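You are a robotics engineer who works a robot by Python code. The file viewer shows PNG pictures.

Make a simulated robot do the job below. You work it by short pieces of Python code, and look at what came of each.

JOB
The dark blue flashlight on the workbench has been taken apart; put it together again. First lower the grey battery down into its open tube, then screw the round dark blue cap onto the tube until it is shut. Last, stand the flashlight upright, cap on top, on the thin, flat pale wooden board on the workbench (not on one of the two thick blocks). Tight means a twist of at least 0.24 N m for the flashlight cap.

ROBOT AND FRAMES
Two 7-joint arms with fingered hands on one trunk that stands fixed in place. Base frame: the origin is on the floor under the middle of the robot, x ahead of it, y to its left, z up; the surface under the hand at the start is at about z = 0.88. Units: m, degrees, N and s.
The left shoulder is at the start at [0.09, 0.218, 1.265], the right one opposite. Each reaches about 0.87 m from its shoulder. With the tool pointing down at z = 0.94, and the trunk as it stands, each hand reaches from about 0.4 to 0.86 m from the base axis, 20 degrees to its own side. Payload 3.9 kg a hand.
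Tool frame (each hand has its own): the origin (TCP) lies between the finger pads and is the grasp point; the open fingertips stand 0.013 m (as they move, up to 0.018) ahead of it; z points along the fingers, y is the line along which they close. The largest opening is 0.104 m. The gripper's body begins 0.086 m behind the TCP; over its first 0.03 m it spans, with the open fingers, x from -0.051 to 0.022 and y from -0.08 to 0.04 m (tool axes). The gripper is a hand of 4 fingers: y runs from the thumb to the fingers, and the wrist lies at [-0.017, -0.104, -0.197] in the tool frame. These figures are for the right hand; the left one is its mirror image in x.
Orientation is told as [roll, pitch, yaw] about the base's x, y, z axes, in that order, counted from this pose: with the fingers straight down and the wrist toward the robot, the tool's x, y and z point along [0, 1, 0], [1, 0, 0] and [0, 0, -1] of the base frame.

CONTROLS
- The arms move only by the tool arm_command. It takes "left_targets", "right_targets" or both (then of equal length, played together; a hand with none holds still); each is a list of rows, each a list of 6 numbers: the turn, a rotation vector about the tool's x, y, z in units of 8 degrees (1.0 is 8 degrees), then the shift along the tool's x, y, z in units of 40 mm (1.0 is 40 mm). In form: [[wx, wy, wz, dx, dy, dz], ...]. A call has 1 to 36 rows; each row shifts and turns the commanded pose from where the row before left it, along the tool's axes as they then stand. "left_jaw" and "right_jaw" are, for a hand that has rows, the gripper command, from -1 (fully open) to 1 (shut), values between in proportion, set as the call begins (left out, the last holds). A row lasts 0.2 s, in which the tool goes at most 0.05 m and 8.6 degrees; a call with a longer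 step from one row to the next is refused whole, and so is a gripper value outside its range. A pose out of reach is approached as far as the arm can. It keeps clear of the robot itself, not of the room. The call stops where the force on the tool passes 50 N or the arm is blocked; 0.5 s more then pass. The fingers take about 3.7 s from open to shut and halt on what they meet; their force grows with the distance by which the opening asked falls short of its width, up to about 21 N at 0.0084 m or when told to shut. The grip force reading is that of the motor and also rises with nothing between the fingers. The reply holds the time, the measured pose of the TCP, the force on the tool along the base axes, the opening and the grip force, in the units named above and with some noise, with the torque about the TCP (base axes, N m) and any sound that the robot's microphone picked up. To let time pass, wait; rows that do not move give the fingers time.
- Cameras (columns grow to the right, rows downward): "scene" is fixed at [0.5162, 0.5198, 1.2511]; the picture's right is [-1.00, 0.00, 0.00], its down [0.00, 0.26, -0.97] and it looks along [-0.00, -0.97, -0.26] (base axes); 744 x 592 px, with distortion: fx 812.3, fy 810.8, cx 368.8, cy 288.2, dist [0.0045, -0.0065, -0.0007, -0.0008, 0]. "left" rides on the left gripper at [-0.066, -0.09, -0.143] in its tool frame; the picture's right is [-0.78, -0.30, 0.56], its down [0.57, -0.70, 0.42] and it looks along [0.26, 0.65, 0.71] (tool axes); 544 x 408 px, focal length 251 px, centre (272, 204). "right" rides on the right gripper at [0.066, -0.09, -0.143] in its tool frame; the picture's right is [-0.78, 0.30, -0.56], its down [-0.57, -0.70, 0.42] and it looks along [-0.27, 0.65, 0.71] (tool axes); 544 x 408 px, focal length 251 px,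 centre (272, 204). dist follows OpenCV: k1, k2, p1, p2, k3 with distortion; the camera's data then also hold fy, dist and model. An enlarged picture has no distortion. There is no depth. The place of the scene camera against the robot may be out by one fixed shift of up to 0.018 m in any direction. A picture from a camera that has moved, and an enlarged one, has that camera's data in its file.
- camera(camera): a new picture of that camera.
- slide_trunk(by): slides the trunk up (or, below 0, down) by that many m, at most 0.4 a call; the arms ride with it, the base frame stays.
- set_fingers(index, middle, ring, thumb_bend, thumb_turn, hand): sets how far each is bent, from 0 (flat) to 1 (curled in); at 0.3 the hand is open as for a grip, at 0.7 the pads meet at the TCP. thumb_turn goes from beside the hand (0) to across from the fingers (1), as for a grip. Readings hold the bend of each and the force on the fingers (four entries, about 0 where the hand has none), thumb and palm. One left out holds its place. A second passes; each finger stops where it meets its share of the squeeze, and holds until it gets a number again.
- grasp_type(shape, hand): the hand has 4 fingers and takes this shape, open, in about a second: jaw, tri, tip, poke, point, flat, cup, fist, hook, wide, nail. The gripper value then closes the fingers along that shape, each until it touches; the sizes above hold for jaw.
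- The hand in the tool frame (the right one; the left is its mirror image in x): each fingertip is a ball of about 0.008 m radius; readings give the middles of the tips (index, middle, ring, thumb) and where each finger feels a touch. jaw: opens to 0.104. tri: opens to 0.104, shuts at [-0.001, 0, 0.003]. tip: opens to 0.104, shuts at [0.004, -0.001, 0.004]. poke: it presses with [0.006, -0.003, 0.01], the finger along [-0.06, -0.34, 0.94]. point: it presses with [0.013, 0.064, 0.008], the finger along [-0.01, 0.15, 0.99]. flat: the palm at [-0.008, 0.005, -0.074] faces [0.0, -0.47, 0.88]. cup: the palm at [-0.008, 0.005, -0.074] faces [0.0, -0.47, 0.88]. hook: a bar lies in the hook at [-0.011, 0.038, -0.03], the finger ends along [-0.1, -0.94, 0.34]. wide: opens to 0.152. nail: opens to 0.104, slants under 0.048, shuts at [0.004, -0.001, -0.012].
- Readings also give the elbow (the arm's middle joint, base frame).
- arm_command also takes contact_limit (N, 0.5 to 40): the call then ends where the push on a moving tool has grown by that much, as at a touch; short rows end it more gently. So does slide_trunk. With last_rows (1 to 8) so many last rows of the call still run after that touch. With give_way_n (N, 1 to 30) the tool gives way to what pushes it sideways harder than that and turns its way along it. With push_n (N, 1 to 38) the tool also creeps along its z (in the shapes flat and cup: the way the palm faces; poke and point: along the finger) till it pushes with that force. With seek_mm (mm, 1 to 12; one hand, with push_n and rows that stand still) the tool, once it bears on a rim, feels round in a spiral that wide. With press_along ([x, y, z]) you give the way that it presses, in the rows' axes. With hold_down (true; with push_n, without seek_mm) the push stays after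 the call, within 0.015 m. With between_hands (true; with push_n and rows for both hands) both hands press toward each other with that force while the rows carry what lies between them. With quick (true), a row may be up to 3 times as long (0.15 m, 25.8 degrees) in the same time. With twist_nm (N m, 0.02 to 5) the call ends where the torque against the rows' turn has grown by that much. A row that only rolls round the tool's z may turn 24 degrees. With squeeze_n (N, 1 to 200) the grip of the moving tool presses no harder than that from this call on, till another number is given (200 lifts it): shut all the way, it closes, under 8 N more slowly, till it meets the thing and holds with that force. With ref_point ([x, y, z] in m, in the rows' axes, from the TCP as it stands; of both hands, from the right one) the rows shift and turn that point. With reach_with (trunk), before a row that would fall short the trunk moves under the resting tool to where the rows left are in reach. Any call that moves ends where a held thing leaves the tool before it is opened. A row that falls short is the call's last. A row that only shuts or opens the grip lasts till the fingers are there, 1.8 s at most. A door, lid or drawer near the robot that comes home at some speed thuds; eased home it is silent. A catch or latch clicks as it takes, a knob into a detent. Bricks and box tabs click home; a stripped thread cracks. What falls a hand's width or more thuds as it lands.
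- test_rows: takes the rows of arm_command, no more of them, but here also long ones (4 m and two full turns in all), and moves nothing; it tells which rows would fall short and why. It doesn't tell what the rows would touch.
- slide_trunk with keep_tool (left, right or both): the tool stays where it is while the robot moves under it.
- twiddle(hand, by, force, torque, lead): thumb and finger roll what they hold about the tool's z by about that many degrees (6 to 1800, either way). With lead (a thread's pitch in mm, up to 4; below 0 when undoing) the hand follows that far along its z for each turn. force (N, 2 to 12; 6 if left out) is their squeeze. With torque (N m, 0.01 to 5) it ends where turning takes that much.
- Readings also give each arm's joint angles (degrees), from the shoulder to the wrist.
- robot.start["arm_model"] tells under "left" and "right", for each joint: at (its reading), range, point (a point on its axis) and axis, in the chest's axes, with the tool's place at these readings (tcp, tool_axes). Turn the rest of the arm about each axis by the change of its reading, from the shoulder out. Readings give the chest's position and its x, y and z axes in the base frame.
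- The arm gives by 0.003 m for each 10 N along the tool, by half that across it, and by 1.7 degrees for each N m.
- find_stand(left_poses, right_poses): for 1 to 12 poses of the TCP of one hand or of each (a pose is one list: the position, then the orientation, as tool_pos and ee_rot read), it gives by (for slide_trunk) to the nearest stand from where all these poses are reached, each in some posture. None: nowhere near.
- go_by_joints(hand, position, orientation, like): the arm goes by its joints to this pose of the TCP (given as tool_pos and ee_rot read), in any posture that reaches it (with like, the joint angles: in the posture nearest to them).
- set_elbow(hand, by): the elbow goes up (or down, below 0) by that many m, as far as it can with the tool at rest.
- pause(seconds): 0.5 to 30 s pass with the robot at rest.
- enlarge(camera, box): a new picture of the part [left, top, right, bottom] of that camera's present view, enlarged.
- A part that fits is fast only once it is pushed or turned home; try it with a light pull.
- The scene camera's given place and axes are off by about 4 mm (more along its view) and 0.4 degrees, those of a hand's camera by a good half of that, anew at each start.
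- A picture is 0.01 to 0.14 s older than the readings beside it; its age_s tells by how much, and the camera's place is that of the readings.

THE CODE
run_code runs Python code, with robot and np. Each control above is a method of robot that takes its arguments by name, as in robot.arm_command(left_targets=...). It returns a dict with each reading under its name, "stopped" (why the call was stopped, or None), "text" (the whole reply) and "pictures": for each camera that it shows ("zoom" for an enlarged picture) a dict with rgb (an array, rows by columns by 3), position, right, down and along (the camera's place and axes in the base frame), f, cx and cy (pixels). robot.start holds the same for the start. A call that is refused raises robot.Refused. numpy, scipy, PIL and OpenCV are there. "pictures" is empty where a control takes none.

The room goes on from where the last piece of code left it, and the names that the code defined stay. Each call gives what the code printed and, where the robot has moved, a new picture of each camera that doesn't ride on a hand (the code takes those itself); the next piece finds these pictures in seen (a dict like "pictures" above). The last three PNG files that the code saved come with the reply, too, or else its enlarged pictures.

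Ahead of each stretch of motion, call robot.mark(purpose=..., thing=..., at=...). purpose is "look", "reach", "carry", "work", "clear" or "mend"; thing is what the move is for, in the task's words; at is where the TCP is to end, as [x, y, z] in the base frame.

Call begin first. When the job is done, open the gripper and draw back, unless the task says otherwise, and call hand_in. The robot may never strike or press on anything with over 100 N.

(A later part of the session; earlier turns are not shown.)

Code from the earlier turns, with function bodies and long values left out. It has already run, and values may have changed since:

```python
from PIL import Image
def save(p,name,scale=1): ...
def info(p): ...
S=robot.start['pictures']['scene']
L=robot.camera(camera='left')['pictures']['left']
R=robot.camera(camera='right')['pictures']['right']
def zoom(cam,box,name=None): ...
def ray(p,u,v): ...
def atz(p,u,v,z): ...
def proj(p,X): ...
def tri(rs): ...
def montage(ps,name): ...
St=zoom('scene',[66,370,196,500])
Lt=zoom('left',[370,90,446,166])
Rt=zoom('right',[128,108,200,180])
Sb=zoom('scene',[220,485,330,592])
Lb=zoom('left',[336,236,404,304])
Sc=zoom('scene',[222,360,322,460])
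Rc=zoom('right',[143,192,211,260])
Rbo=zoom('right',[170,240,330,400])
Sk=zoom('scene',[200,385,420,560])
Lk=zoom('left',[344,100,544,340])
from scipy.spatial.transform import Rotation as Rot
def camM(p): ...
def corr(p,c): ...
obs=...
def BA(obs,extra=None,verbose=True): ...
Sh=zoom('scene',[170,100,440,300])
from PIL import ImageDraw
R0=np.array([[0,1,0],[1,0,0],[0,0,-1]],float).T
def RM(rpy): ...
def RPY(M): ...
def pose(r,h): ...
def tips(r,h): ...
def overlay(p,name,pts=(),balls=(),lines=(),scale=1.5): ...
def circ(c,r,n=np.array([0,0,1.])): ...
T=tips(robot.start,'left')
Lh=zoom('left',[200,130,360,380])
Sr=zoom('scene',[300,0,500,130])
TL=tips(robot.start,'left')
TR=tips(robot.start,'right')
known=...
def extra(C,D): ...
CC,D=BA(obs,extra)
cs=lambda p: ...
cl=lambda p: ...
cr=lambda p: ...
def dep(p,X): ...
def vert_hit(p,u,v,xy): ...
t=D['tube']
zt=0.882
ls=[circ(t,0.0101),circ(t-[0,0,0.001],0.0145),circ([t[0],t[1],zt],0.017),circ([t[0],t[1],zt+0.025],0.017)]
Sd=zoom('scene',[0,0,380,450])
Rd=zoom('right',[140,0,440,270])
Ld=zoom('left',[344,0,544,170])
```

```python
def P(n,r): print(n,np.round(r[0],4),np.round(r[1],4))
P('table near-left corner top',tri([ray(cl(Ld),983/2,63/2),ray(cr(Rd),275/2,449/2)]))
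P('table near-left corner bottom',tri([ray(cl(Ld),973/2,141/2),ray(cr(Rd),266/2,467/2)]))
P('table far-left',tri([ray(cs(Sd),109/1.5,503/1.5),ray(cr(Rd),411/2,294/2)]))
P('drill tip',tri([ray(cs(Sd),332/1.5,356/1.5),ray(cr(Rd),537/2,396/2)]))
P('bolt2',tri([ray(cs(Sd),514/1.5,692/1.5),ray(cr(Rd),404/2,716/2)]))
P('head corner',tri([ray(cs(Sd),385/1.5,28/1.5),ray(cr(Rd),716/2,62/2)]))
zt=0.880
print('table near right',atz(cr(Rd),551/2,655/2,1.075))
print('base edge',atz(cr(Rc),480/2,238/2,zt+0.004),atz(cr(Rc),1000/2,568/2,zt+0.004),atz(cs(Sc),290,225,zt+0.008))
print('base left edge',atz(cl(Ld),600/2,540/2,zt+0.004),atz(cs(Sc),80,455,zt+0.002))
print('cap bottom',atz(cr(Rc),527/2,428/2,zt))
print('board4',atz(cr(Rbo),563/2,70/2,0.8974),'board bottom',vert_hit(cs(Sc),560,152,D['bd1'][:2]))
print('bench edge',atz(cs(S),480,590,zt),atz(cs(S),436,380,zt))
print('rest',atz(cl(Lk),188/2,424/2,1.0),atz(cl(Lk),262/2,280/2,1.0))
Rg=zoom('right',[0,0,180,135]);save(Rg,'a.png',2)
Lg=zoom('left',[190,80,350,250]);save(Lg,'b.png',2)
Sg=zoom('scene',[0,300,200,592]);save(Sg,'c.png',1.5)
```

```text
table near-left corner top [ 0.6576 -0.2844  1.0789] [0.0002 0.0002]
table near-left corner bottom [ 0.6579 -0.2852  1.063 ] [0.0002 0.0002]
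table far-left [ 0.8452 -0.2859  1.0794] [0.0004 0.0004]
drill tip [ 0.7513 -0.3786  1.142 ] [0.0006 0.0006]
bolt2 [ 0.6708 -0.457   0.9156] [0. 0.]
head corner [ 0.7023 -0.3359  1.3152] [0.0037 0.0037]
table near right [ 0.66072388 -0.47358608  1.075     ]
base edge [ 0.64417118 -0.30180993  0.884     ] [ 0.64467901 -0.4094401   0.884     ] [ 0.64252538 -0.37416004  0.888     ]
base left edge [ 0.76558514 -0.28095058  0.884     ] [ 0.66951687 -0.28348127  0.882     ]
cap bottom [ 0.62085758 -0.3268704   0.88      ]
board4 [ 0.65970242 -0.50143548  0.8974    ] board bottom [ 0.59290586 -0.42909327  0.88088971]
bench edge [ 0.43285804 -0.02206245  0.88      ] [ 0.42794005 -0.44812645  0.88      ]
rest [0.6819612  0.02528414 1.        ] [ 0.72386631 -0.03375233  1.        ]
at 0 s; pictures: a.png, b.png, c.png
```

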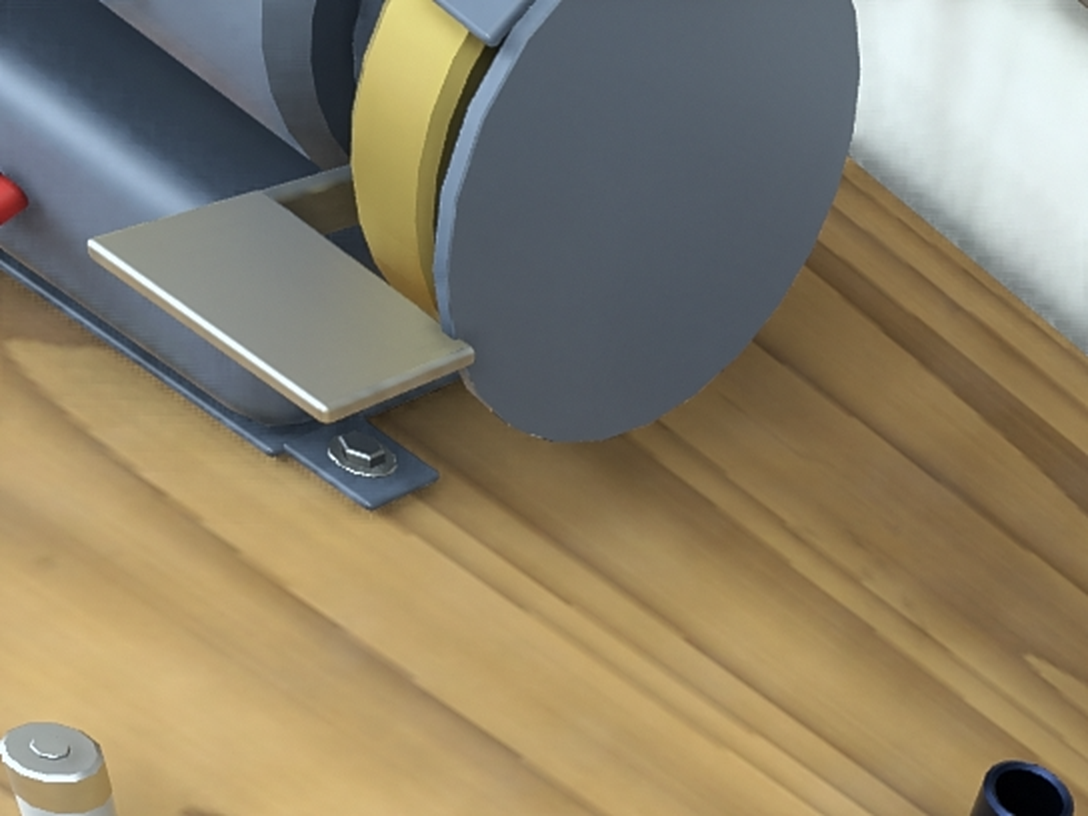

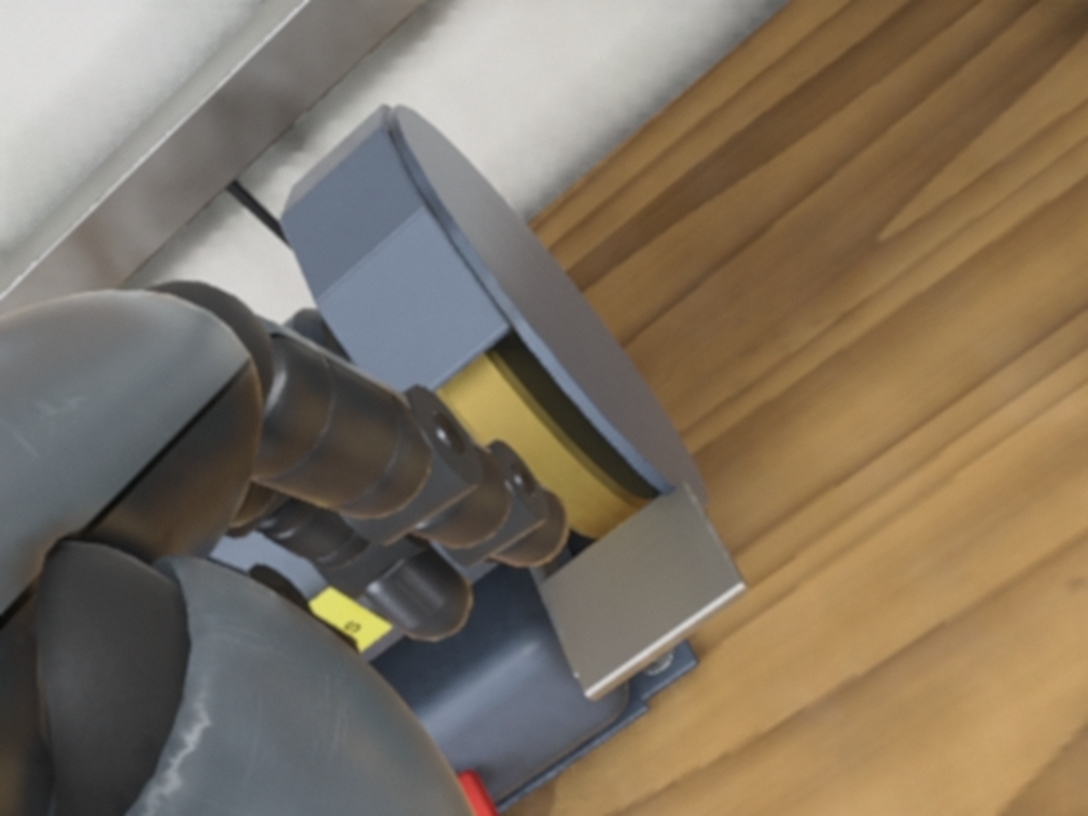

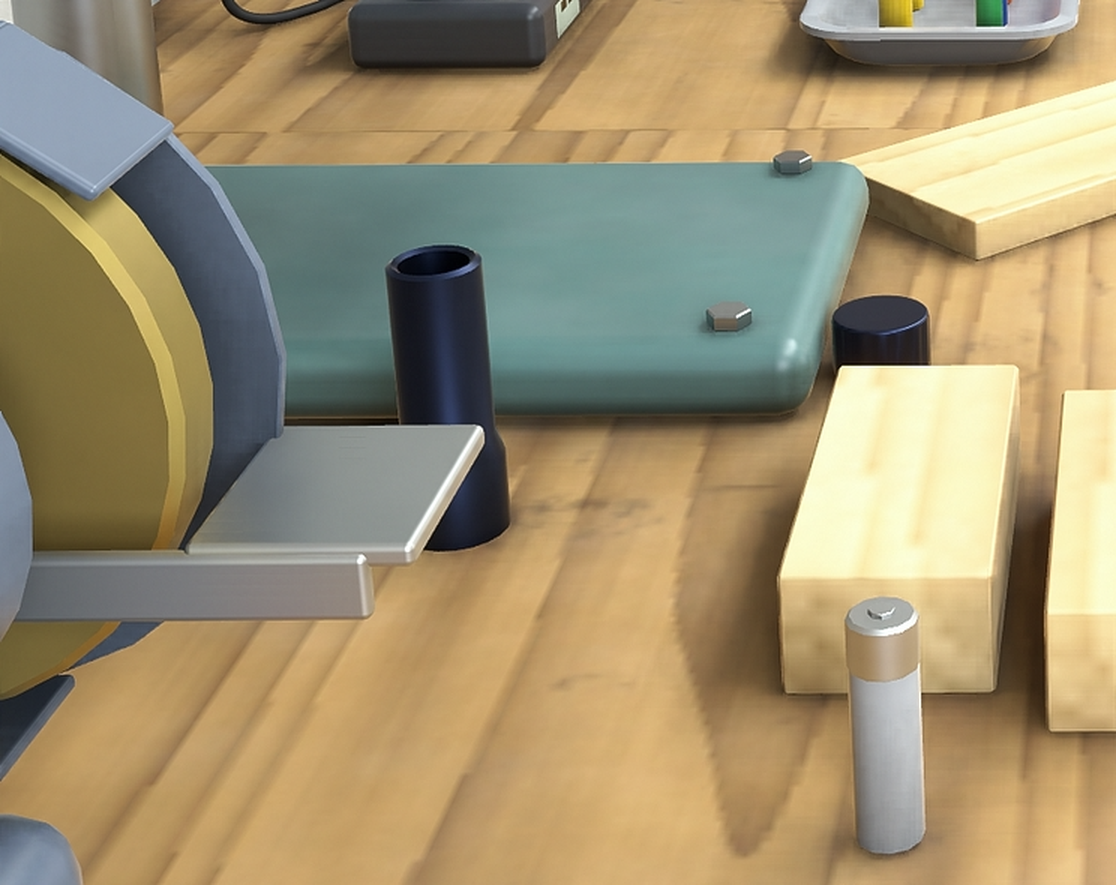

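```python
AM=robot.start['arm_model']
def fk(h,q,cz=1.2481):
    m=AM[h];Rr=np.eye(3);t=np.zeros(3);pts=[];axs=[]
    for i in range(7):
        p=np.array(m['point'][i]);a=np.array(m['axis'][i]);a=a/np.linalg.norm(a)
        pts.append(Rr@p+t);axs.append(Rr@a)
        Ri=Rot.from_rotvec(a*np.radians(q[i]-m['at'][i])).as_matrix()
        t=t+Rr@(p-Ri@p);Rr=Rr@Ri
    c=np.array([0,0,cz])
    return Rr@np.array(m['tcp'])+t+c,Rr@np.array(m['tool_axes']).T,np.array(pts)+c,np.array(axs)
def ik(h,p,M,q0,cz,it=60,center=0.02):
    q=np.array(q0,float);rg=np.array(AM[h]['range']);mid=rg.mean(1);hw=(rg[:,1]-rg[:,0])/2
    for k in range(it):
        x,Rr,pts,axs=fk(h,q,cz)
        e=np.r_[p-x,0.3*Rot.from_matrix(M@Rr.T).as_rotvec()]
        J=np.vstack([np.cross(axs,x-pts).T,0.3*axs.T])
        Ji=J.T@np.linalg.inv(J@J.T+1e-4*np.eye(6))
        dq=Ji@e
        if k<it-15: dq+=(np.eye(7)-Ji@J)@(-center*((q-mid)/hw)**5)
        dq*=min(1,0.2/max(1e-9,abs(dq).max()))
        q=np.clip(q+np.degrees(dq),rg[:,0]+2,rg[:,1]-2)
    return q,np.linalg.norm(e),pts
def side(a,th):
    a=np.radians(a);th=np.radians(th)
    z=np.array([np.cos(a)*np.cos(th),np.sin(a)*np.cos(th),-np.sin(th)]);y=np.array([-np.sin(a),np.cos(a),0])
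    return np.array([np.cross(y,z),y,z]).T
np.set_printoptions(suppress=True,precision=4,linewidth=160)
for dz in(0,-0.08,-0.14):
    cz=1.2481+dz;print('dz',dz)
    q=AM['left']['at']
    for n,p,M in[('bat',[0.589,-0.041,0.94],side(-70,45)),('over',[0.745,-0.209,1.045],side(-66,45)),('in',[0.745,-0.209,0.98],side(-66,45)),('tube',[0.745,-0.209,0.92],side(-66,36)),('work',[0.52,-0.15,0.98],side(-90,36)),('work2',[0.52,-0.15,0.98],side(-120,36))]:
        q,e,pts=ik('left',np.array(p),M,q,cz);print(' L',n,np.round(q),round(e,4),'elbow',pts[3],'wrist',pts[5])
    q=AM['right']['at']
    for n,p,M in[('cap',[0.58,-0.326,1.0],RM([0,0,-45])),('cap',[0.621,-0.326,0.897],RM([0,0,-90]))]+[('w%d'%y,[0.52,-0.15,1.03],RM([0,0,y])) for y in(-30,0,30,60,90,120,150,180)]:
        q,e,pts=ik('right',np.array(p),M,q,cz);print(' R',n,np.round(q),round(e,4),'elbow',pts[3],'wrist',pts[5])
r=robot.find_stand(left_poses=[[0.589,-0.041,0.94]+list(RPY(side(-70,45))),[0.745,-0.209,1.045]+list(RPY(side(-66,45))),[0.745,-0.209,0.92]+list(RPY(side(-66,36)))],right_poses=[[0.621,-0.326,0.897,0,0,-90],[0.52,-0.15,1.03,0,0,130],[0.54,-0.546,0.985,0,0,0]])
print(r['text'])
```

```text
dz 0
 L bat [  49.   44.  -60.  103. -159.   49.  -65.] 0.0 elbow [0.297  0.3744 1.1277] wrist [0.4393 0.0651 1.0671]
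 L over [  83.    6.  -63.   38. -139.   42.  -78.] 0.0 elbow [0.3683 0.1468 1.2197] wrist [ 0.5883 -0.1136  1.1721]
 L in [  82.    1.  -73.   28. -135.   33.  -75.] 0.0 elbow [0.3579 0.1223 1.2049] wrist [ 0.5883 -0.1136  1.1071]
 L tube [  77.   -8.  -81.   12. -137.   14.  -64.] 0.0 elbow [0.3333 0.0891 1.1715] wrist [ 0.581  -0.0972  1.0219]
 L work [  74.   42.  -84.  105. -160.   32.  -42.] 0.0 elbow [0.3555 0.3291 1.2226] wrist [0.4156 0.0189 1.0819]
 L work2 [  99.   33. -114.   82. -140.  -18.  -52.] 0.0 elbow [0.3741 0.2575 1.3169] wrist [0.514  0.0484 1.0819]
 R cap [ 35.  69. -43. 116.  36. -92.  94.] 0.0 elbow [ 0.2113 -0.4698  1.1733] wrist [ 0.4943 -0.2639  1.1966]
 R cap [  45.   43.  -52.   80.   32. -107.  126.] 0.0 elbow [ 0.2886 -0.3724  1.113 ] wrist [ 0.6043 -0.2215  1.0936]
 R w-30 [  48.   57.  -55.  131.   35. -105.  101.] 0.0 elbow [ 0.2726 -0.4237  1.1642] wrist [ 0.4211 -0.1122  1.2266]
 R w0 [ 44.  70. -52. 135.  40. -79.  75.] 0.0 elbow [ 0.2322 -0.4643  1.195 ] wrist [ 0.4155 -0.1667  1.2266]
 R w30 [ 43.  78. -49. 133.  57. -57.  41.] 0.0 elbow [ 0.2073 -0.4828  1.2241] wrist [ 0.4379 -0.2167  1.2266]
 R w60 [ 47.  78. -48. 125.  89. -52.  -5.] 0.0 elbow [ 0.2157 -0.4799  1.236 ] wrist [ 0.4822 -0.2489  1.2265]
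 R w90 [ 51.  69. -45. 111. 109. -68. -44.] 0.0 elbow [ 0.2491 -0.4582  1.2184] wrist [ 0.5367 -0.2545  1.2265]
 R w120 [ 58.  60. -47.  98. 116. -88. -72.] 0.0 elbow [ 0.2906 -0.4222  1.21  ] wrist [ 0.5868 -0.2322  1.2265]
 R w150 [  67.   52.  -55.   88.  119. -104.  -96.] 0.0 elbow [ 0.3259 -0.3832  1.2237] wrist [ 0.6189 -0.1878  1.2265]
 R w180 [  79.   48.  -71.   85.  120. -111. -123.] 0.0 elbow [ 0.3491 -0.3496  1.2631] wrist [ 0.6245 -0.1333  1.2265]
dz -0.08
 L bat [  56.   49.  -57.  108. -149.   56.  -67.] 0.0 elbow [0.3103 0.3843 1.089 ] wrist [0.4393 0.0651 1.0671]
 L over [  88.   10.  -60.   42. -134.   48.  -82.] 0.0 elbow [0.374  0.1553 1.1747] wrist [ 0.5883 -0.1136  1.1721]
 L in [  87.    8.  -70.   39. -132.   41.  -76.] 0.0 elbow [0.3712 0.1475 1.1603] wrist [ 0.5883 -0.1136  1.1071]
 L tube [  84.    7.  -81.   39. -141.   28.  -55.] 0.0 elbow [0.368  0.1481 1.1362] wrist [ 0.581  -0.0972  1.0219]
 L work [  82.   47.  -81.  109. -145.   34.  -50.] 0.0 elbow [0.3536 0.3406 1.1887] wrist [0.4156 0.0189 1.0819]
 L work2 [ 116.   34. -124.   87. -126.  -23.  -51.] 0.0 elbow [0.3515 0.2387 1.3171] wrist [0.514  0.0484 1.0819]
 R cap [ 44.  75. -42. 119.  47. -96.  92.] 0.0 elbow [ 0.2198 -0.4761  1.1405] wrist [ 0.4943 -0.2639  1.1966]
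 R cap [  54.   52.  -57.   89.   45. -112.  129.] 0.0 elbow [ 0.3003 -0.3976  1.0907] wrist [ 0.6043 -0.2215  1.0936]
 R w-30 [  64.   65.  -56.  133.   54. -106.  104.] 0.0 elbow [ 0.2868 -0.4313  1.1637] wrist [ 0.4212 -0.1122  1.2266]
 R w0 [ 59.  77. -52. 137.  57. -81.  75.] 0.0 elbow [ 0.2391 -0.4679  1.181 ] wrist [ 0.4155 -0.1667  1.2266]
 R w30 [ 55.  84. -48. 134.  73. -61.  39.] 0.0 elbow [ 0.2092 -0.4833  1.195 ] wrist [ 0.4379 -0.2167  1.2266]
 R w60 [ 56.  82. -44. 125.  99. -59.  -5.] 0.0 elbow [ 0.2176 -0.4794  1.191 ] wrist [ 0.4822 -0.2489  1.2265]
 R w90 [ 58.  72. -41. 111. 115. -75. -40.] 0.0 elbow [ 0.2546 -0.4575  1.1689] wrist [ 0.5367 -0.2545  1.2265]
 R w120 [ 64.  62. -43.  97. 122. -94. -67.] 0.0 elbow [ 0.2969 -0.4211  1.1617] wrist [ 0.5868 -0.2321  1.2265]
 R w150 [  74.   54.  -52.   87.  126. -110.  -91.] 0.0 elbow [ 0.3296 -0.3823  1.1788] wrist [ 0.6189 -0.1878  1.2265]
 R w180 [  93.   52.  -78.   83.  132. -113. -123.] 0.0 elbow [ 0.3444 -0.3444  1.2485] wrist [ 0.6245 -0.1333  1.2265]
dz -0.14
 L bat [  61.   51.  -54.  110. -141.   60.  -69.] 0.0 elbow [0.3178 0.3872 1.058 ] wrist [0.4393 0.0651 1.0671]
 L over [  93.   11.  -57.   41. -130.   52.  -86.] 0.0 elbow [0.3735 0.153  1.1428] wrist [ 0.5883 -0.1136  1.1721]
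 L in [  91.   11.  -67.   41. -128.   46.  -79.] 0.0 elbow [0.3741 0.1543 1.1264] wrist [ 0.5883 -0.1136  1.1071]
 L tube [  87.   12.  -78.   45. -136.   33.  -59.] 0.0 elbow [0.3755 0.1665 1.1032] wrist [ 0.581  -0.0972  1.0219]
 L work [  87.   50.  -78.  110. -133.   36.  -57.] 0.0 elbow [0.3484 0.3471 1.159 ] wrist [0.4156 0.0189 1.0819]
 L work2 [  69.   44.  -67.   89.  -65.   32. -154.] 0.0 elbow [0.345  0.3465 1.0685] wrist [0.5141 0.0484 1.0819]
 R cap [  52.   78.  -41.  119.   55. -100.   90.] 0.0 elbow [ 0.2261 -0.4752  1.1114] wrist [ 0.4943 -0.2639  1.1966]
 R cap [  67.   59.  -66.   93.   58. -112.  132.] 0.0 elbow [ 0.3067 -0.4097  1.0945] wrist [ 0.6043 -0.2215  1.0936]
 R w-30 [  81.   71.  -62.  132.   68. -103.  105.] 0.0 elbow [ 0.2816 -0.4313  1.1721] wrist [ 0.4212 -0.1122  1.2266]
 R w0 [ 75.  82. -58. 136.  69. -80.  75.] 0.0 elbow [ 0.2342 -0.4648  1.1763] wrist [ 0.4155 -0.1667  1.2266]
 R w30 [ 71.  88. -53. 133.  85. -62.  38.] 0.0 elbow [ 0.2061 -0.4786  1.1795] wrist [ 0.4379 -0.2167  1.2266]
 R w60 [ 69.  85. -49. 122. 109. -62.  -5.] 0.0 elbow [ 0.2176 -0.4749  1.1704] wrist [ 0.4822 -0.2489  1.2265]
 R w90 [ 69.  75. -44. 108. 123. -78. -39.] 0.0 elbow [ 0.2577 -0.4541  1.148 ] wrist [ 0.5367 -0.2545  1.2265]
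 R w120 [ 73.  63. -45.  94. 128. -97. -65.] 0.0 elbow [ 0.3011 -0.4172  1.138 ] wrist [ 0.5868 -0.2321  1.2265]
 R w150 [  83.   56.  -55.   84.  133. -112.  -90.] 0.0 elbow [ 0.3305 -0.3773  1.1599] wrist [ 0.6189 -0.1878  1.2265]
 R w180 [ 108.   52.  -91.   79.  143. -113. -127.] 0.0035 elbow [ 0.3322 -0.3257  1.249 ] wrist [ 0.6245 -0.1333  1.2265]
by: -0.1
at 0 s; pictures: scene
```

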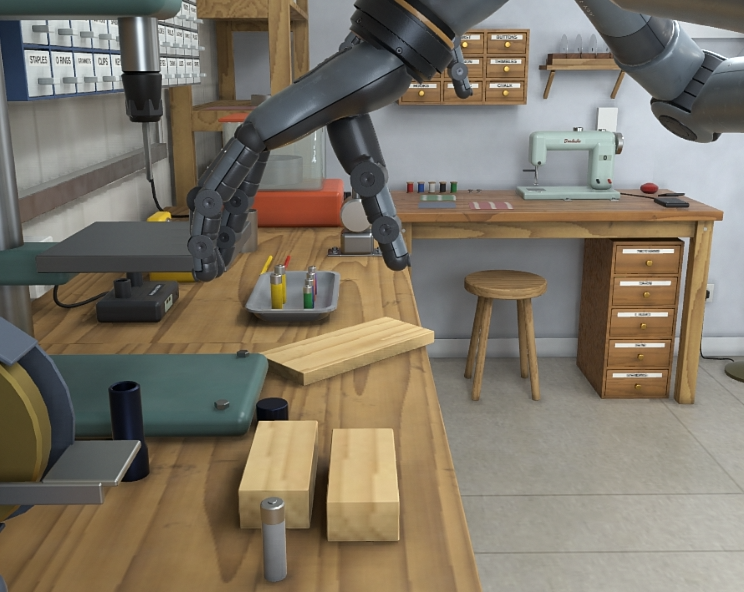

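```python
from scipy.spatial.transform import Slerp
from scipy.interpolate import PchipInterpolator
def rows_from(p,M,poses):
    rows=[]
    for p2,M2 in poses:
        rows.append(list(np.degrees(Rot.from_matrix(M.T@M2).as_rotvec())/8)+list(M.T@(np.array(p2)-p)/0.04));p,M=np.array(p2),M2
    return [[float(x) for x in r] for r in rows]
r=robot.camera(camera='left');print(r.keys());print(r['text'])
pR,MR=pose(robot.start,'right');pL,ML=pose(robot.start,'left')
rr=rows_from(pR,MR,[([0.58,-0.326,1.05],RM([0,0,-60])),([0.605,-0.326,0.94],RM([0,0,-90])),([0.620,-0.326,0.897],RM([0,0,-90])),([0.58,-0.33,0.97],RM([0,0,-80])),([0.5,-0.4,1.05],RM([0,0,20])),([0.52,-0.2,1.05],RM([0,0,140]))])
r=robot.test_rows(right_targets=rr);print(r)
ll=rows_from(pL,ML,[([0.589,-0.041,0.94],side(-70,45)),([0.62,-0.12,1.045],side(-66,45)),([0.745,-0.209,1.045],side(-66,45)),([0.745,-0.209,0.98],side(-66,45)),([0.745,-0.209,0.92],side(-66,36)),([0.52,-0.15,0.98],side(-90,36))])
r=robot.test_rows(left_targets=ll);print(r)
```

```text
dict_keys(['stopped', 'text', 'taken', 'pictures'])
taken
{'stopped': None, 'text': 'every row is in reach\nright fingertips at the last pose, as now bent (base frame): [[0.466, -0.172, 1.047], [0.48, -0.153, 1.046], [0.497, -0.136, 1.05], [0.565, -0.239, 1.049]]', 'every row is in reach': '', 'right fingertips at the last pose, as now bent (base frame)': [[0.466, -0.172, 1.047], [0.48, -0.153, 1.046], [0.497, -0.136, 1.05], [0.565, -0.239, 1.049]], 'pictures': {}}
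{'stopped': None, 'text': 'every row is in reach\nleft fingertips at the last pose, as now bent (base frame): [[0.577, -0.159, 0.988], [0.578, -0.147, 0.969], [0.578, -0.129, 0.952], [0.458, -0.151, 0.98]]', 'every row is in reach': '', 'left fingertips at the last pose, as now bent (base frame)': [[0.577, -0.159, 0.988], [0.578, -0.147, 0.969], [0.578, -0.129, 0.952], [0.458, -0.151, 0.98]], 'pictures': {}}
at 0 s; pictures: scene
```

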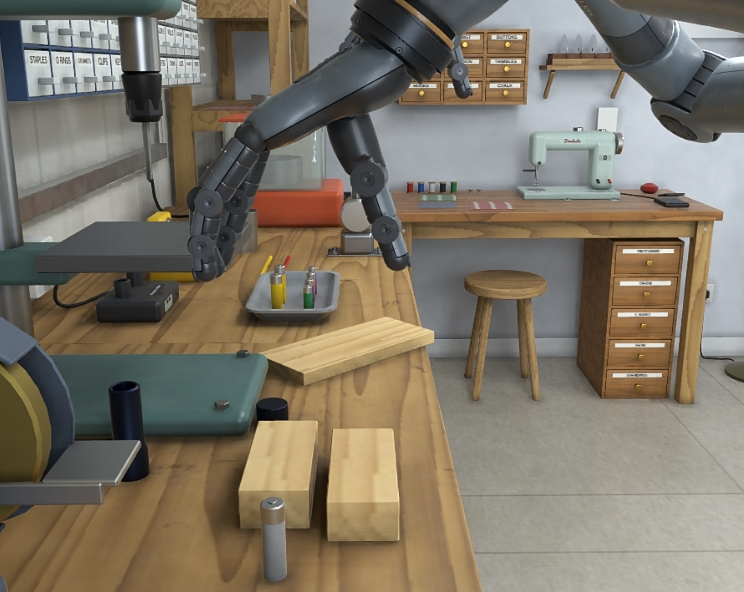

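```python
def show(r,hs=('left','right')):
    print('stopped:',r['stopped'])
    for l in r['text'].split('\n'):
        if (l.startswith('left_') and 'left' not in hs) or (l.startswith('right_') and 'right' not in hs) or l.startswith('chest axes'): continue
        print(l)
robot.mark(purpose='reach',thing='grey battery',at=[0.589,-0.041,0.94])
r=robot.grasp_type(shape='tip',hand='left');show(r,['left'])
r=robot.slide_trunk(by=-0.06);show(r);last=r
save(robot.camera(camera='left')['pictures']['left'],'l.png',2)
```

```text
stopped: None
time_s: 0.9
left_tool_pos: [0.5578, -0.0168, 1.1393]
left_ee_rot: [0.0, 0.1, 0.0]
left_wrist_force: [0.1, -0.1, 0.4]
left_moment: [-0.01, 0.0, -0.01]
left_width: 0.0981
left_gripper_force: 0.1
left_shape: tip
left_bend: [0.32, 0.9, 0.92, 0.3, 0.98]
left_finger forces: [0.0, 0.0, 0.0, 0.0, 0.0, 0.0]
left_fingertips: [[-0.0117, 0.0583, 0.0027], [0.0108, -0.0028, -0.0413], [0.0309, -0.0085, -0.0481], [0.0005, -0.0602, 0.001]]
left_joint angles: [83.8, 44.4, -57.5, 97.5, -120.1, 89.9, -113.7]
left_elbow: [0.3577, 0.3281, 1.285]
trunk travel left (down, up): [-0.701, 0.239]
chest position: [-0.0005, 0.0, 1.2481]
stopped: None
time_s: 2.2
left_tool_pos: [0.5569, -0.0169, 1.0793]
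left_ee_rot: [0.0, 0.1, 0.0]
left_wrist_force: [-0.2, 0.9, -0.7]
left_moment: [-0.01, -0.02, 0.01]
left_width: 0.0981
left_gripper_force: 0.0
left_shape: tip
left_bend: [0.32, 0.93, 0.95, 0.3, 0.98]
left_finger forces: [0.0, 0.0, 0.1, 0.0, 0.0, 0.0]
left_fingertips: [[-0.0117, 0.0583, 0.0027], [0.0111, -0.0028, -0.0456], [0.0304, -0.0078, -0.0529], [0.0005, -0.0602, 0.001]]
left_joint angles: [83.5, 44.3, -57.3, 97.6, -120.4, 90.0, -113.8]
left_elbow: [0.3593, 0.3252, 1.2253]
right_tool_pos: [0.4705, -0.3822, 1.1782]
right_ee_rot: [0.0, 0.0, 0.0]
right_wrist_force: [0.0, 0.4, 0.7]
right_moment: [0.01, -0.01, -0.03]
right_width: 0.1036
right_gripper_force: 0.1
right_shape: jaw
right_bend: [0.3, 0.3, 0.3, 0.3, 0.98]
right_finger forces: [0.1, 0.0, 0.0, 0.0, 0.0, 0.0]
right_fingertips: [[0.0123, 0.0592, 0.0034], [-0.0108, 0.0591, 0.0043], [-0.035, 0.0603, 0.0002], [-0.0005, -0.0602, 0.0008]]
right_joint angles: [4.5, 81.7, 30.4, 127.0, 82.2, -92.6, 33.6]
right_elbow: [0.1042, -0.5079, 1.166]
trunk travel left (down, up): [-0.641, 0.299]
chest position: [0.0004, 0.0004, 1.1888]
at 2 s; pictures: scene, l.png
```

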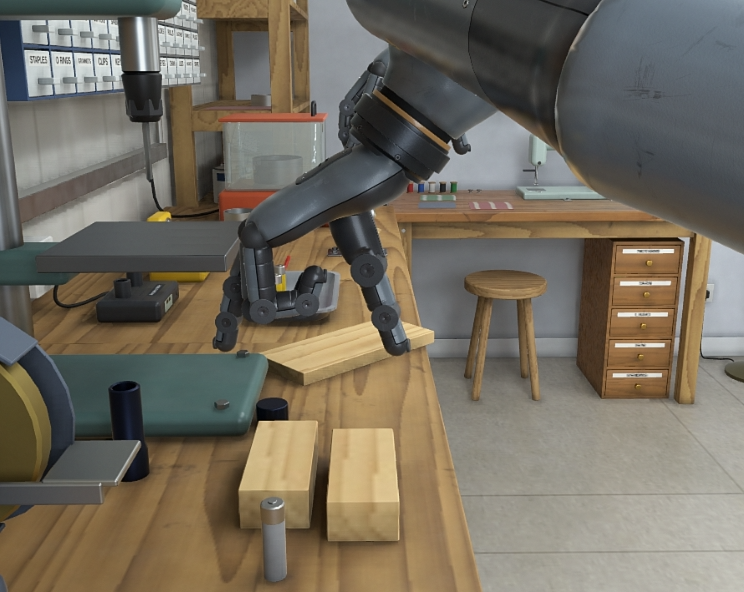

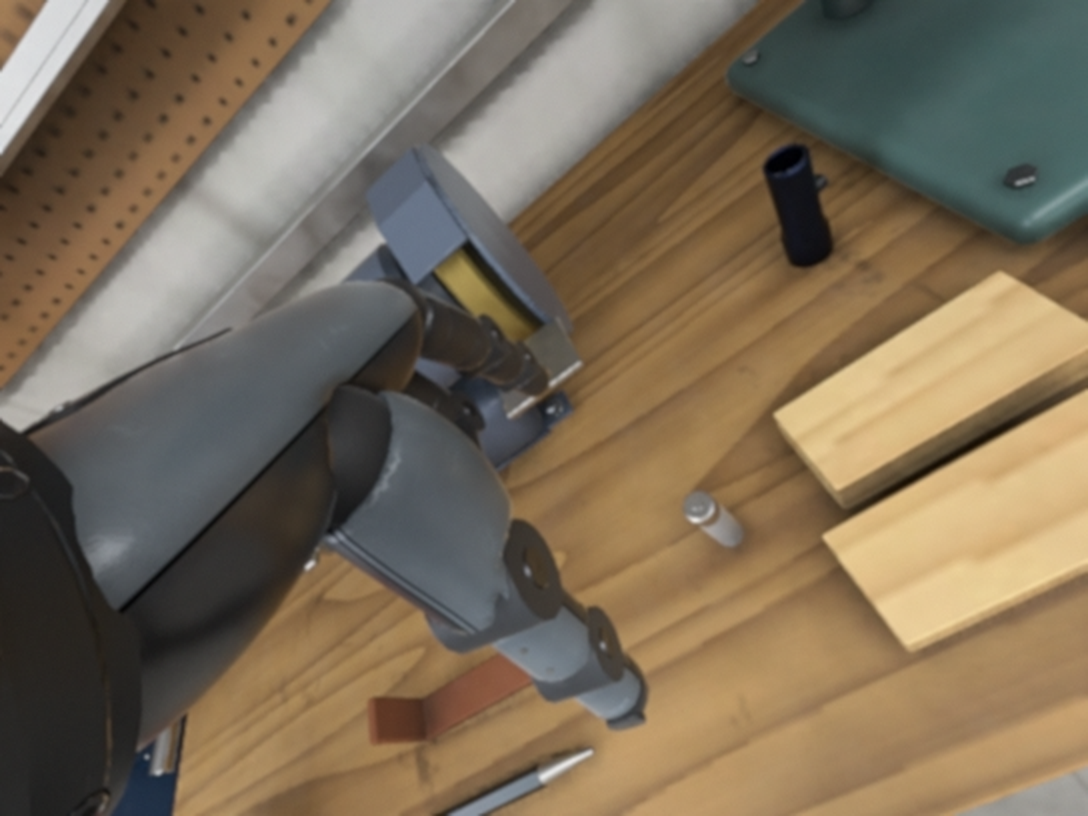

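```python
def ease(n,a=0.25):
    t=np.linspace(0,1,2001);v=np.clip(np.minimum(t,1-t)/a,0.15,1);s=np.cumsum(v);s=(s-s[0])/(s[-1]-s[0])
    return np.interp(np.arange(1,n+1)/n,t,s)
def path(p,M,wps,n,ts=None):
    ps=np.array([p]+[w[0] for w in wps],float);Rs=Rot.from_matrix([M]+[w[1] for w in wps])
    if ts is None:
        d=[max(np.linalg.norm(ps[i+1]-ps[i]),(Rs[i].inv()*Rs[i+1]).magnitude()*0.2,1e-5) for i in range(len(wps))]
        ts=np.r_[0,np.cumsum(d)];ts/=ts[-1]
    s=np.clip(ease(n),0,1);Pp=PchipInterpolator(ts,ps)(s);Rr=Slerp(ts,Rs)(s).as_matrix()
    return list(zip(Pp,Rr))
def mkrows(h,wps,n,ts=None):
    p,M=pose(last,h);rows=rows_from(p,M,path(p,M,wps,n,ts));a=np.array(rows)
    print(h,'max step deg',round(np.linalg.norm(a[:,:3],axis=1).max()*8,1),'mm',round(np.linalg.norm(a[:,3:],axis=1).max()*40,1))
    return rows
def move(h,wps,n,jaw=None,ts=None,still=0,test=True,**kw):
    global last
    rows=mkrows(h,wps,n,ts)+[[0.]*6]*still
    if test:
        t=robot.test_rows(**{h+'_targets':rows})['text']
        if not t.startswith('every row is in reach'): print('NOT MOVED:',t);return None
    a={h+'_targets':rows};a.update(kw)
    if jaw is not None:a[h+'_jaw']=jaw
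    last=robot.arm_command(**a);show(last,[h]);return last
def minrot(a,b):
    a=np.array(a,float)/np.linalg.norm(a);b=np.array(b,float)/np.linalg.norm(b);c=np.cross(a,b);s=np.linalg.norm(c)
    return np.eye(3) if s<1e-9 else Rot.from_rotvec(c/s*np.arctan2(s,a@b)).as_matrix()
G=minrot([0,1,0],[-0.008,0.035,0.0015]);Mb=side(-68,41)@G.T;cg=np.array([-0.004,-0.0005,0.005])
bat=D['bat'].copy();gp=np.array([bat[0],bat[1],0.9375])
pre=gp+[-0.004,0.010,0.028]-Mb@cg
print(pre,RPY(Mb))
for nm,p in(('over',[0.745,-0.209,1.04]),('in',[0.745,-0.209,0.98])):
    print(nm,ik('left',np.array(p)-Mb@cg,Mb,[88,10,-60,42,-134,48,-82],1.188)[:2])
move('left',[(pre,Mb)],11,jaw=0.2)
save(robot.camera(camera='left')['pictures']['left'],'l.png',2)
```

```text
[ 0.5823 -0.0257  0.9658] [-48.2679   8.0846  32.3316]
over (array([  89.4487,   10.0213,  -67.1024,   42.0383, -129.6271,   49.462 ,  -66.9034]), np.float64(4.350671484981408e-16))
in (array([  85.5562,    6.9389,  -70.2439,   38.6367, -132.5976,   44.2469,  -64.1755]), np.float64(4.2906745722086724e-16))
left max step deg 7.2 mm 14.0
stopped: None
time_s: 4.8
left_tool_pos: [0.5812, -0.0247, 0.9666]
left_ee_rot: [-48.5, 8.2, 32.1]
left_wrist_force: [0.2, 0.2, 0.1]
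left_moment: [-0.03, 0.02, 0.01]
left_width: 0.0429
left_gripper_force: 0.0
left_shape: tip
left_bend: [0.54, 0.93, 0.95, 0.53, 1.0]
left_finger forces: [0.1, 0.1, 0.0, 0.0, 0.1, 0.1]
left_fingertips: [[-0.0096, 0.0279, 0.0038], [0.0111, -0.0028, -0.0456], [0.0298, -0.007, -0.054], [0.0002, -0.0305, 0.0023]]
left_joint angles: [52.9, 48.4, -53.2, 111.8, -150.1, 65.2, -54.2]
left_elbow: [0.3029, 0.3848, 1.0963]
left joints allow a turn about the tool's z of: [30.0, -290.0]
trunk travel left (down, up): [-0.641, 0.299]
chest position: [0.0006, 0.0005, 1.1888]
at 5 s; pictures: scene, l.png
```

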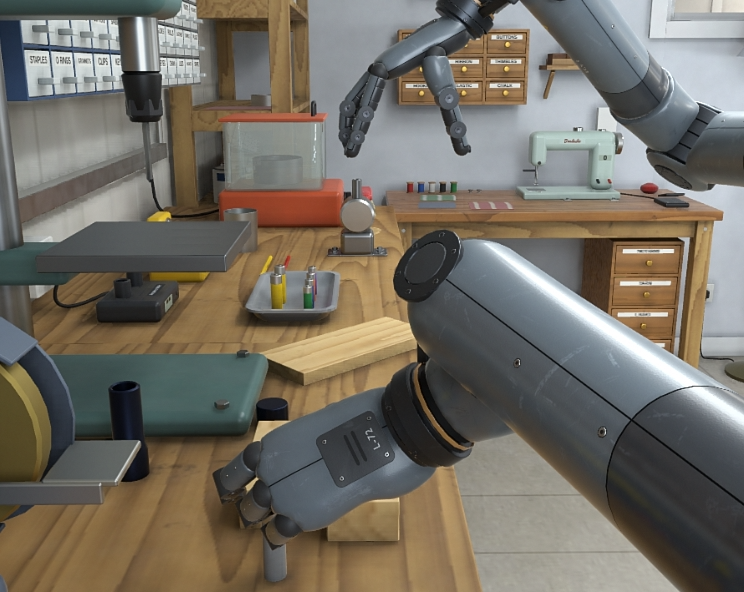

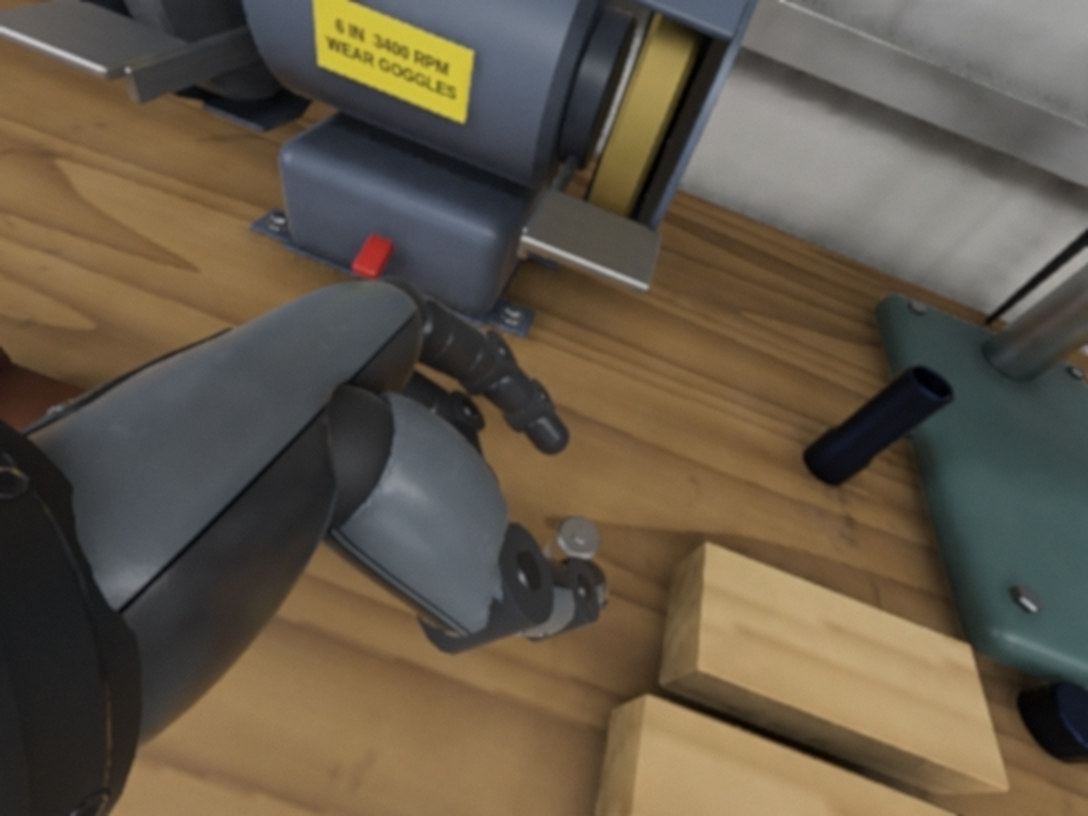

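```python
def zoomat(cam,X,half,c=None):
    p=robot.camera(camera=cam)['pictures'][cam];q=corr(p,CC[cam[0]]);u,v=proj(q,X)
    H,W=p['rgb'].shape[:2];u=np.clip(u,half,W-half);v=np.clip(v,half,H-half)
    return zoom(cam,[u-half,v-half,u+half,v+half])
Lb2=zoomat('left',bat+[0.008,0.008,0.01],52);T=tips(last,'left');r_pre=last
overlay(cl(Lb2),'a.png',pts=[bat],balls=[(T[0],0.008),(T[3],0.008)],lines=[circ(bat-[0,0,0.002],0.0093)],scale=2)
Lt2=zoomat('left',D['tube']-[0,0,0.04],45);overlay(cl(Lt2),'b.png',pts=[D['tube']],lines=[circ(D['tube'],0.0107)],scale=2)
Lk2=zoom('left',[310,250,544,408]);overlay(cl(Lk2),'c.png',pts=[D[k] for k in('A1','A2','A4','B1','bolt','cap')],scale=2)
pl,Ml=pose(last,'left');print(Ml.T@(np.array(Lb2['position'])-pl),Lb2['position'],Lt2['position'],Lk2['position'])
pl,Ml=pose(robot.start,'left');print(Ml.T@(np.array(Lb['position'])-pl))
```

```text
[-0.0667 -0.0891 -0.1428] [ 0.4906 -0.0074  1.1224] [ 0.4906 -0.0074  1.1224] [ 0.4906 -0.0074  1.1224]
[-0.0654 -0.0915 -0.1428]
at 5 s; pictures: a.png, b.png, c.png
```

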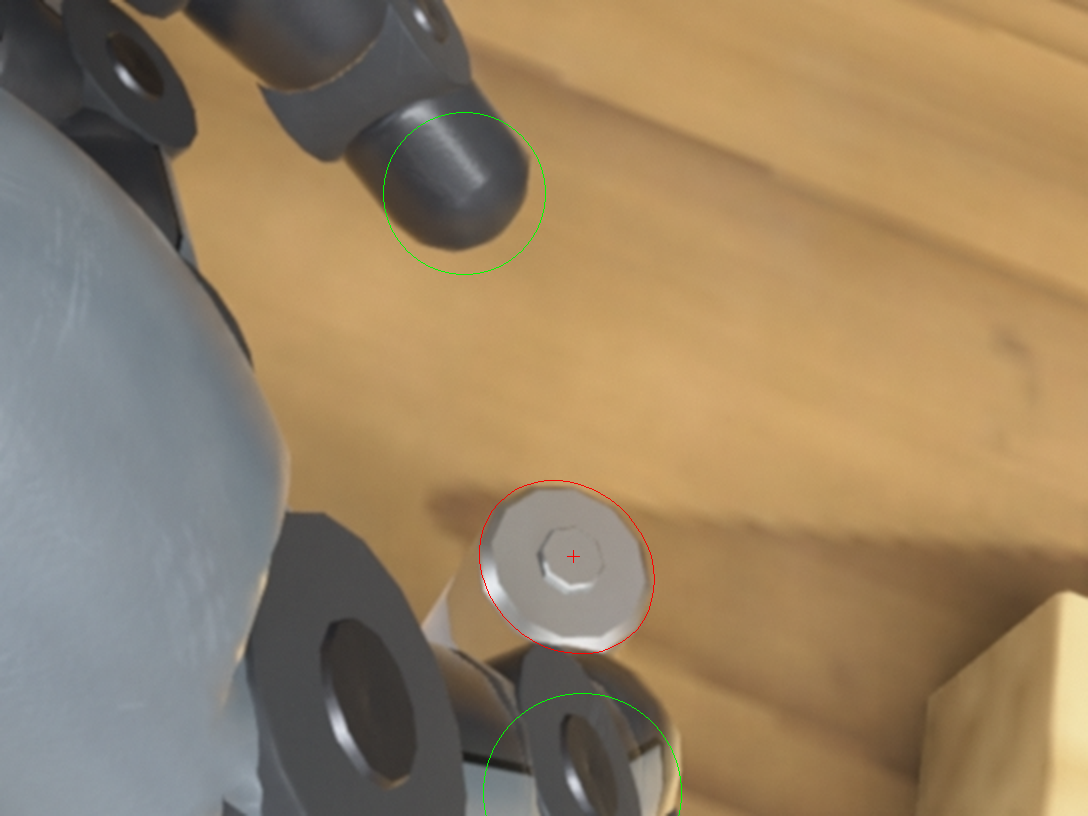

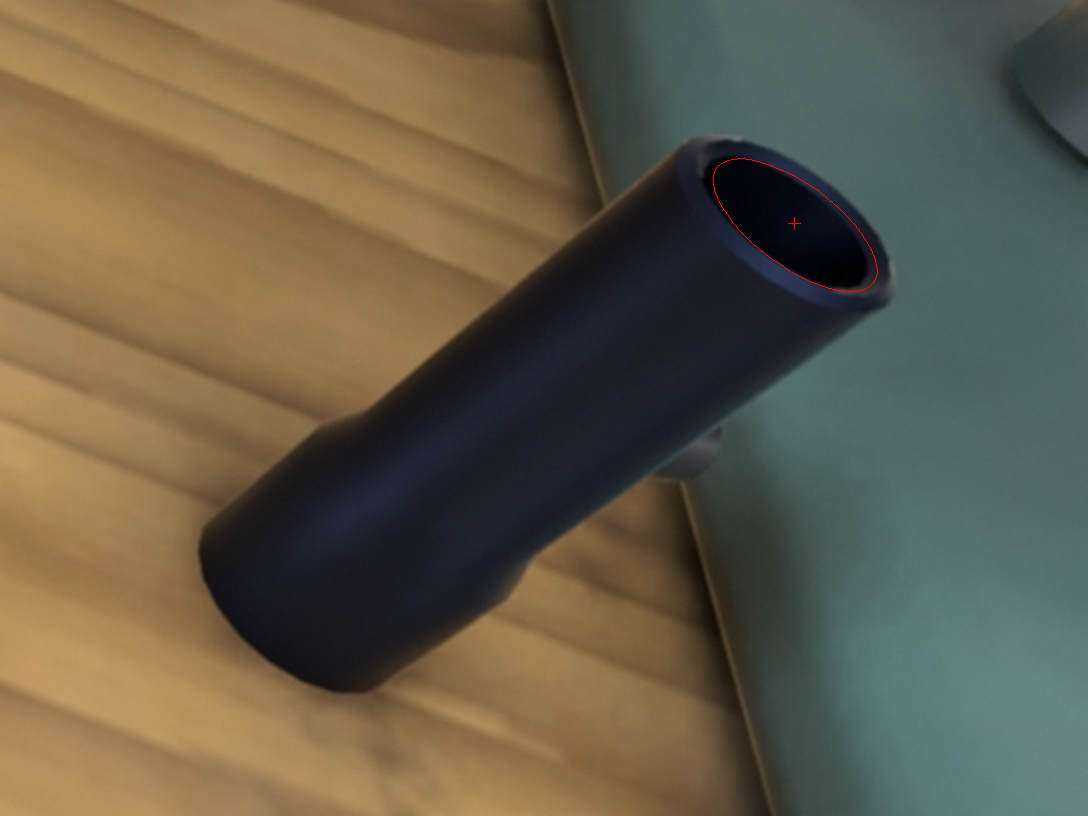

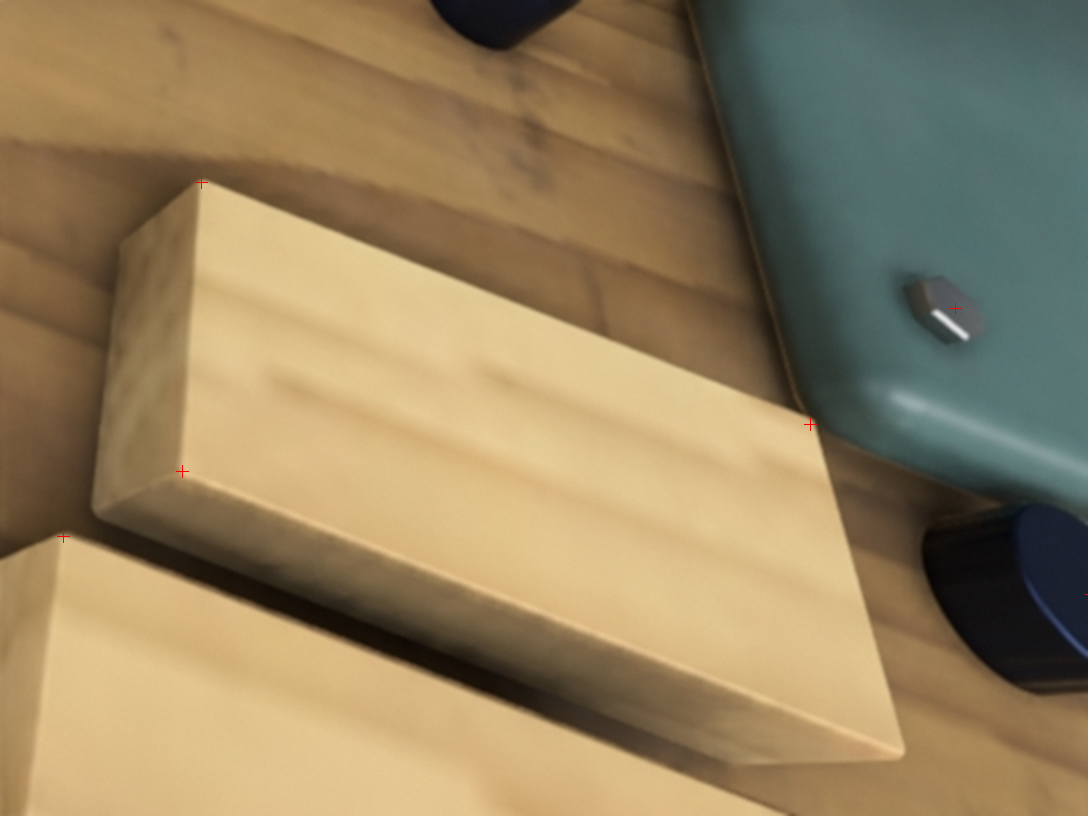

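```python
def ortho(M):
    U,_,Vt=np.linalg.svd(M);return U@Vt
Mir=np.diag([-1,1,1]);mL=R0.T@camM(L);mR=R0.T@camM(R)
mLa=ortho((mL+Mir@mR@Mir)/2);MOUNT={'left':(np.array([-0.066,-0.09,-0.143]),mLa),'right':(np.array([0.066,-0.09,-0.143]),Mir@mLa@Mir)}
def toolfrom(p,h):
    t,m=MOUNT[h];M=ortho(camM(p))@m.T;return np.array(p['position'])-M@t,M
def campose(h): return toolfrom(robot.camera(camera=h)['pictures'][h],h)
def W(pm,v): return pm[0]+np.array(v)@pm[1].T
for p,h in((L,'left'),(R,'right'),(Lb2,'left')):
    a,b=toolfrom(p,h);print(a,RPY(b))
print(campose('right')[0])
nomR=np.array([[0.012,0.059,0.003],[-0.011,0.06,0.004],[-0.035,0.06,0],[-0.0005,-0.0602,0.001]]);nomL=nomR*[-1,1,1]
TL=W(toolfrom(L,'left'),nomL);TR=W(toolfrom(R,'right'),nomR);T2=W(toolfrom(Lb2,'left'),r_pre['left_fingertips'])
pmR=campose('right');TR2=W(pmR,nomR)
Sr2=zoom('scene',[325,70,485,170]);overlay(cs(Sr2),'a.png',balls=[(t,0.008) for t in TR2])
Rh=zoom('right',[255,160,323,228]);overlay(cr(Rh),'b.png',balls=[(t,0.008) for t in TR2],scale=2)
known=[('s',Sh,TL[3],937/1.5,687/1.5),('s',Sh,TL[2],146/1.5,732/1.5),('s',Sr,TR[3],910/1.5,589/1.5),('l',Lh,TL[0],501/2,192/2),('l',Lh,TL[1],437/2,243/2),('l',Lb2,T2[0],451/2,173/2)]
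obs['bat'].append(('l',Lb2,573/2,556/2));obs['tube'].append(('l',Lt2,788/2,221/2));obs['bolt'].append(('l',Lk2,952/2,307/2))
CC,D=BA(obs,extra)
```

```text
[ 0.5566 -0.0164  1.1393] [ 0.0232 -0.0065  0.0005]
[ 0.4711 -0.3798  1.2377] [0.0232 0.0065 0.0005]
[ 0.5823 -0.0243  0.9668] [-48.4076   8.1792  32.1855]
[ 0.471  -0.3816  1.1783]
cost 13.496414802525361 63
[ -3.2 -12.8   9.2] [-0.17  0.21  0.14]
[-0.6  0.8 -0.2] [-0.05  0.05  0.03]
[ 0.2  2.  -1.5] [-0.11 -0.02 -0.16]
tube [ 0.7436 -0.2082  0.9709] [1.  0.5 0.5]
bat [ 0.5879 -0.0416  0.9456] [0.6 0.3 0.7]
cap [ 0.6196 -0.3258  0.9022] [0.9 0.9 0.9]
bolt [ 0.6696 -0.2978  0.9164] [0.9 0.8 0.7]
A1 [ 0.6234 -0.1072  0.9178] [0.8 0.6 0.8]
A2 [ 0.566  -0.1075  0.9177] [0.6 0.5 0.8]
A3 [ 0.566 -0.245  0.918] [0.7 0.8 0.8]
A4 [ 0.6235 -0.2452  0.918 ] [0.9 0.8 0.8]
B1 [ 0.5485 -0.0876  0.9176] [0.6 0.5 0.8]
B4 [ 0.5484 -0.2254  0.918 ] [0.7 0.7 0.8]
B3 [ 0.4907 -0.2259  0.9179] [0.7 0.8 0.8]
B2 [ 0.4905 -0.0874  0.9177] [0.5 0.7 0.8]
bd1 [ 0.5915 -0.4286  0.8979] [1.1 1.5 1.2]
bd2 [ 0.4182 -0.5913  0.8979] [1.  2.2 1.3]
bd3 [ 0.4837 -0.6619  0.898 ] [1.2 2.5 1.3]
rest [ 0.6815 -0.032   1.    ] [0.8 0.8 0.7]
at 5 s; pictures: a.png, b.png
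```

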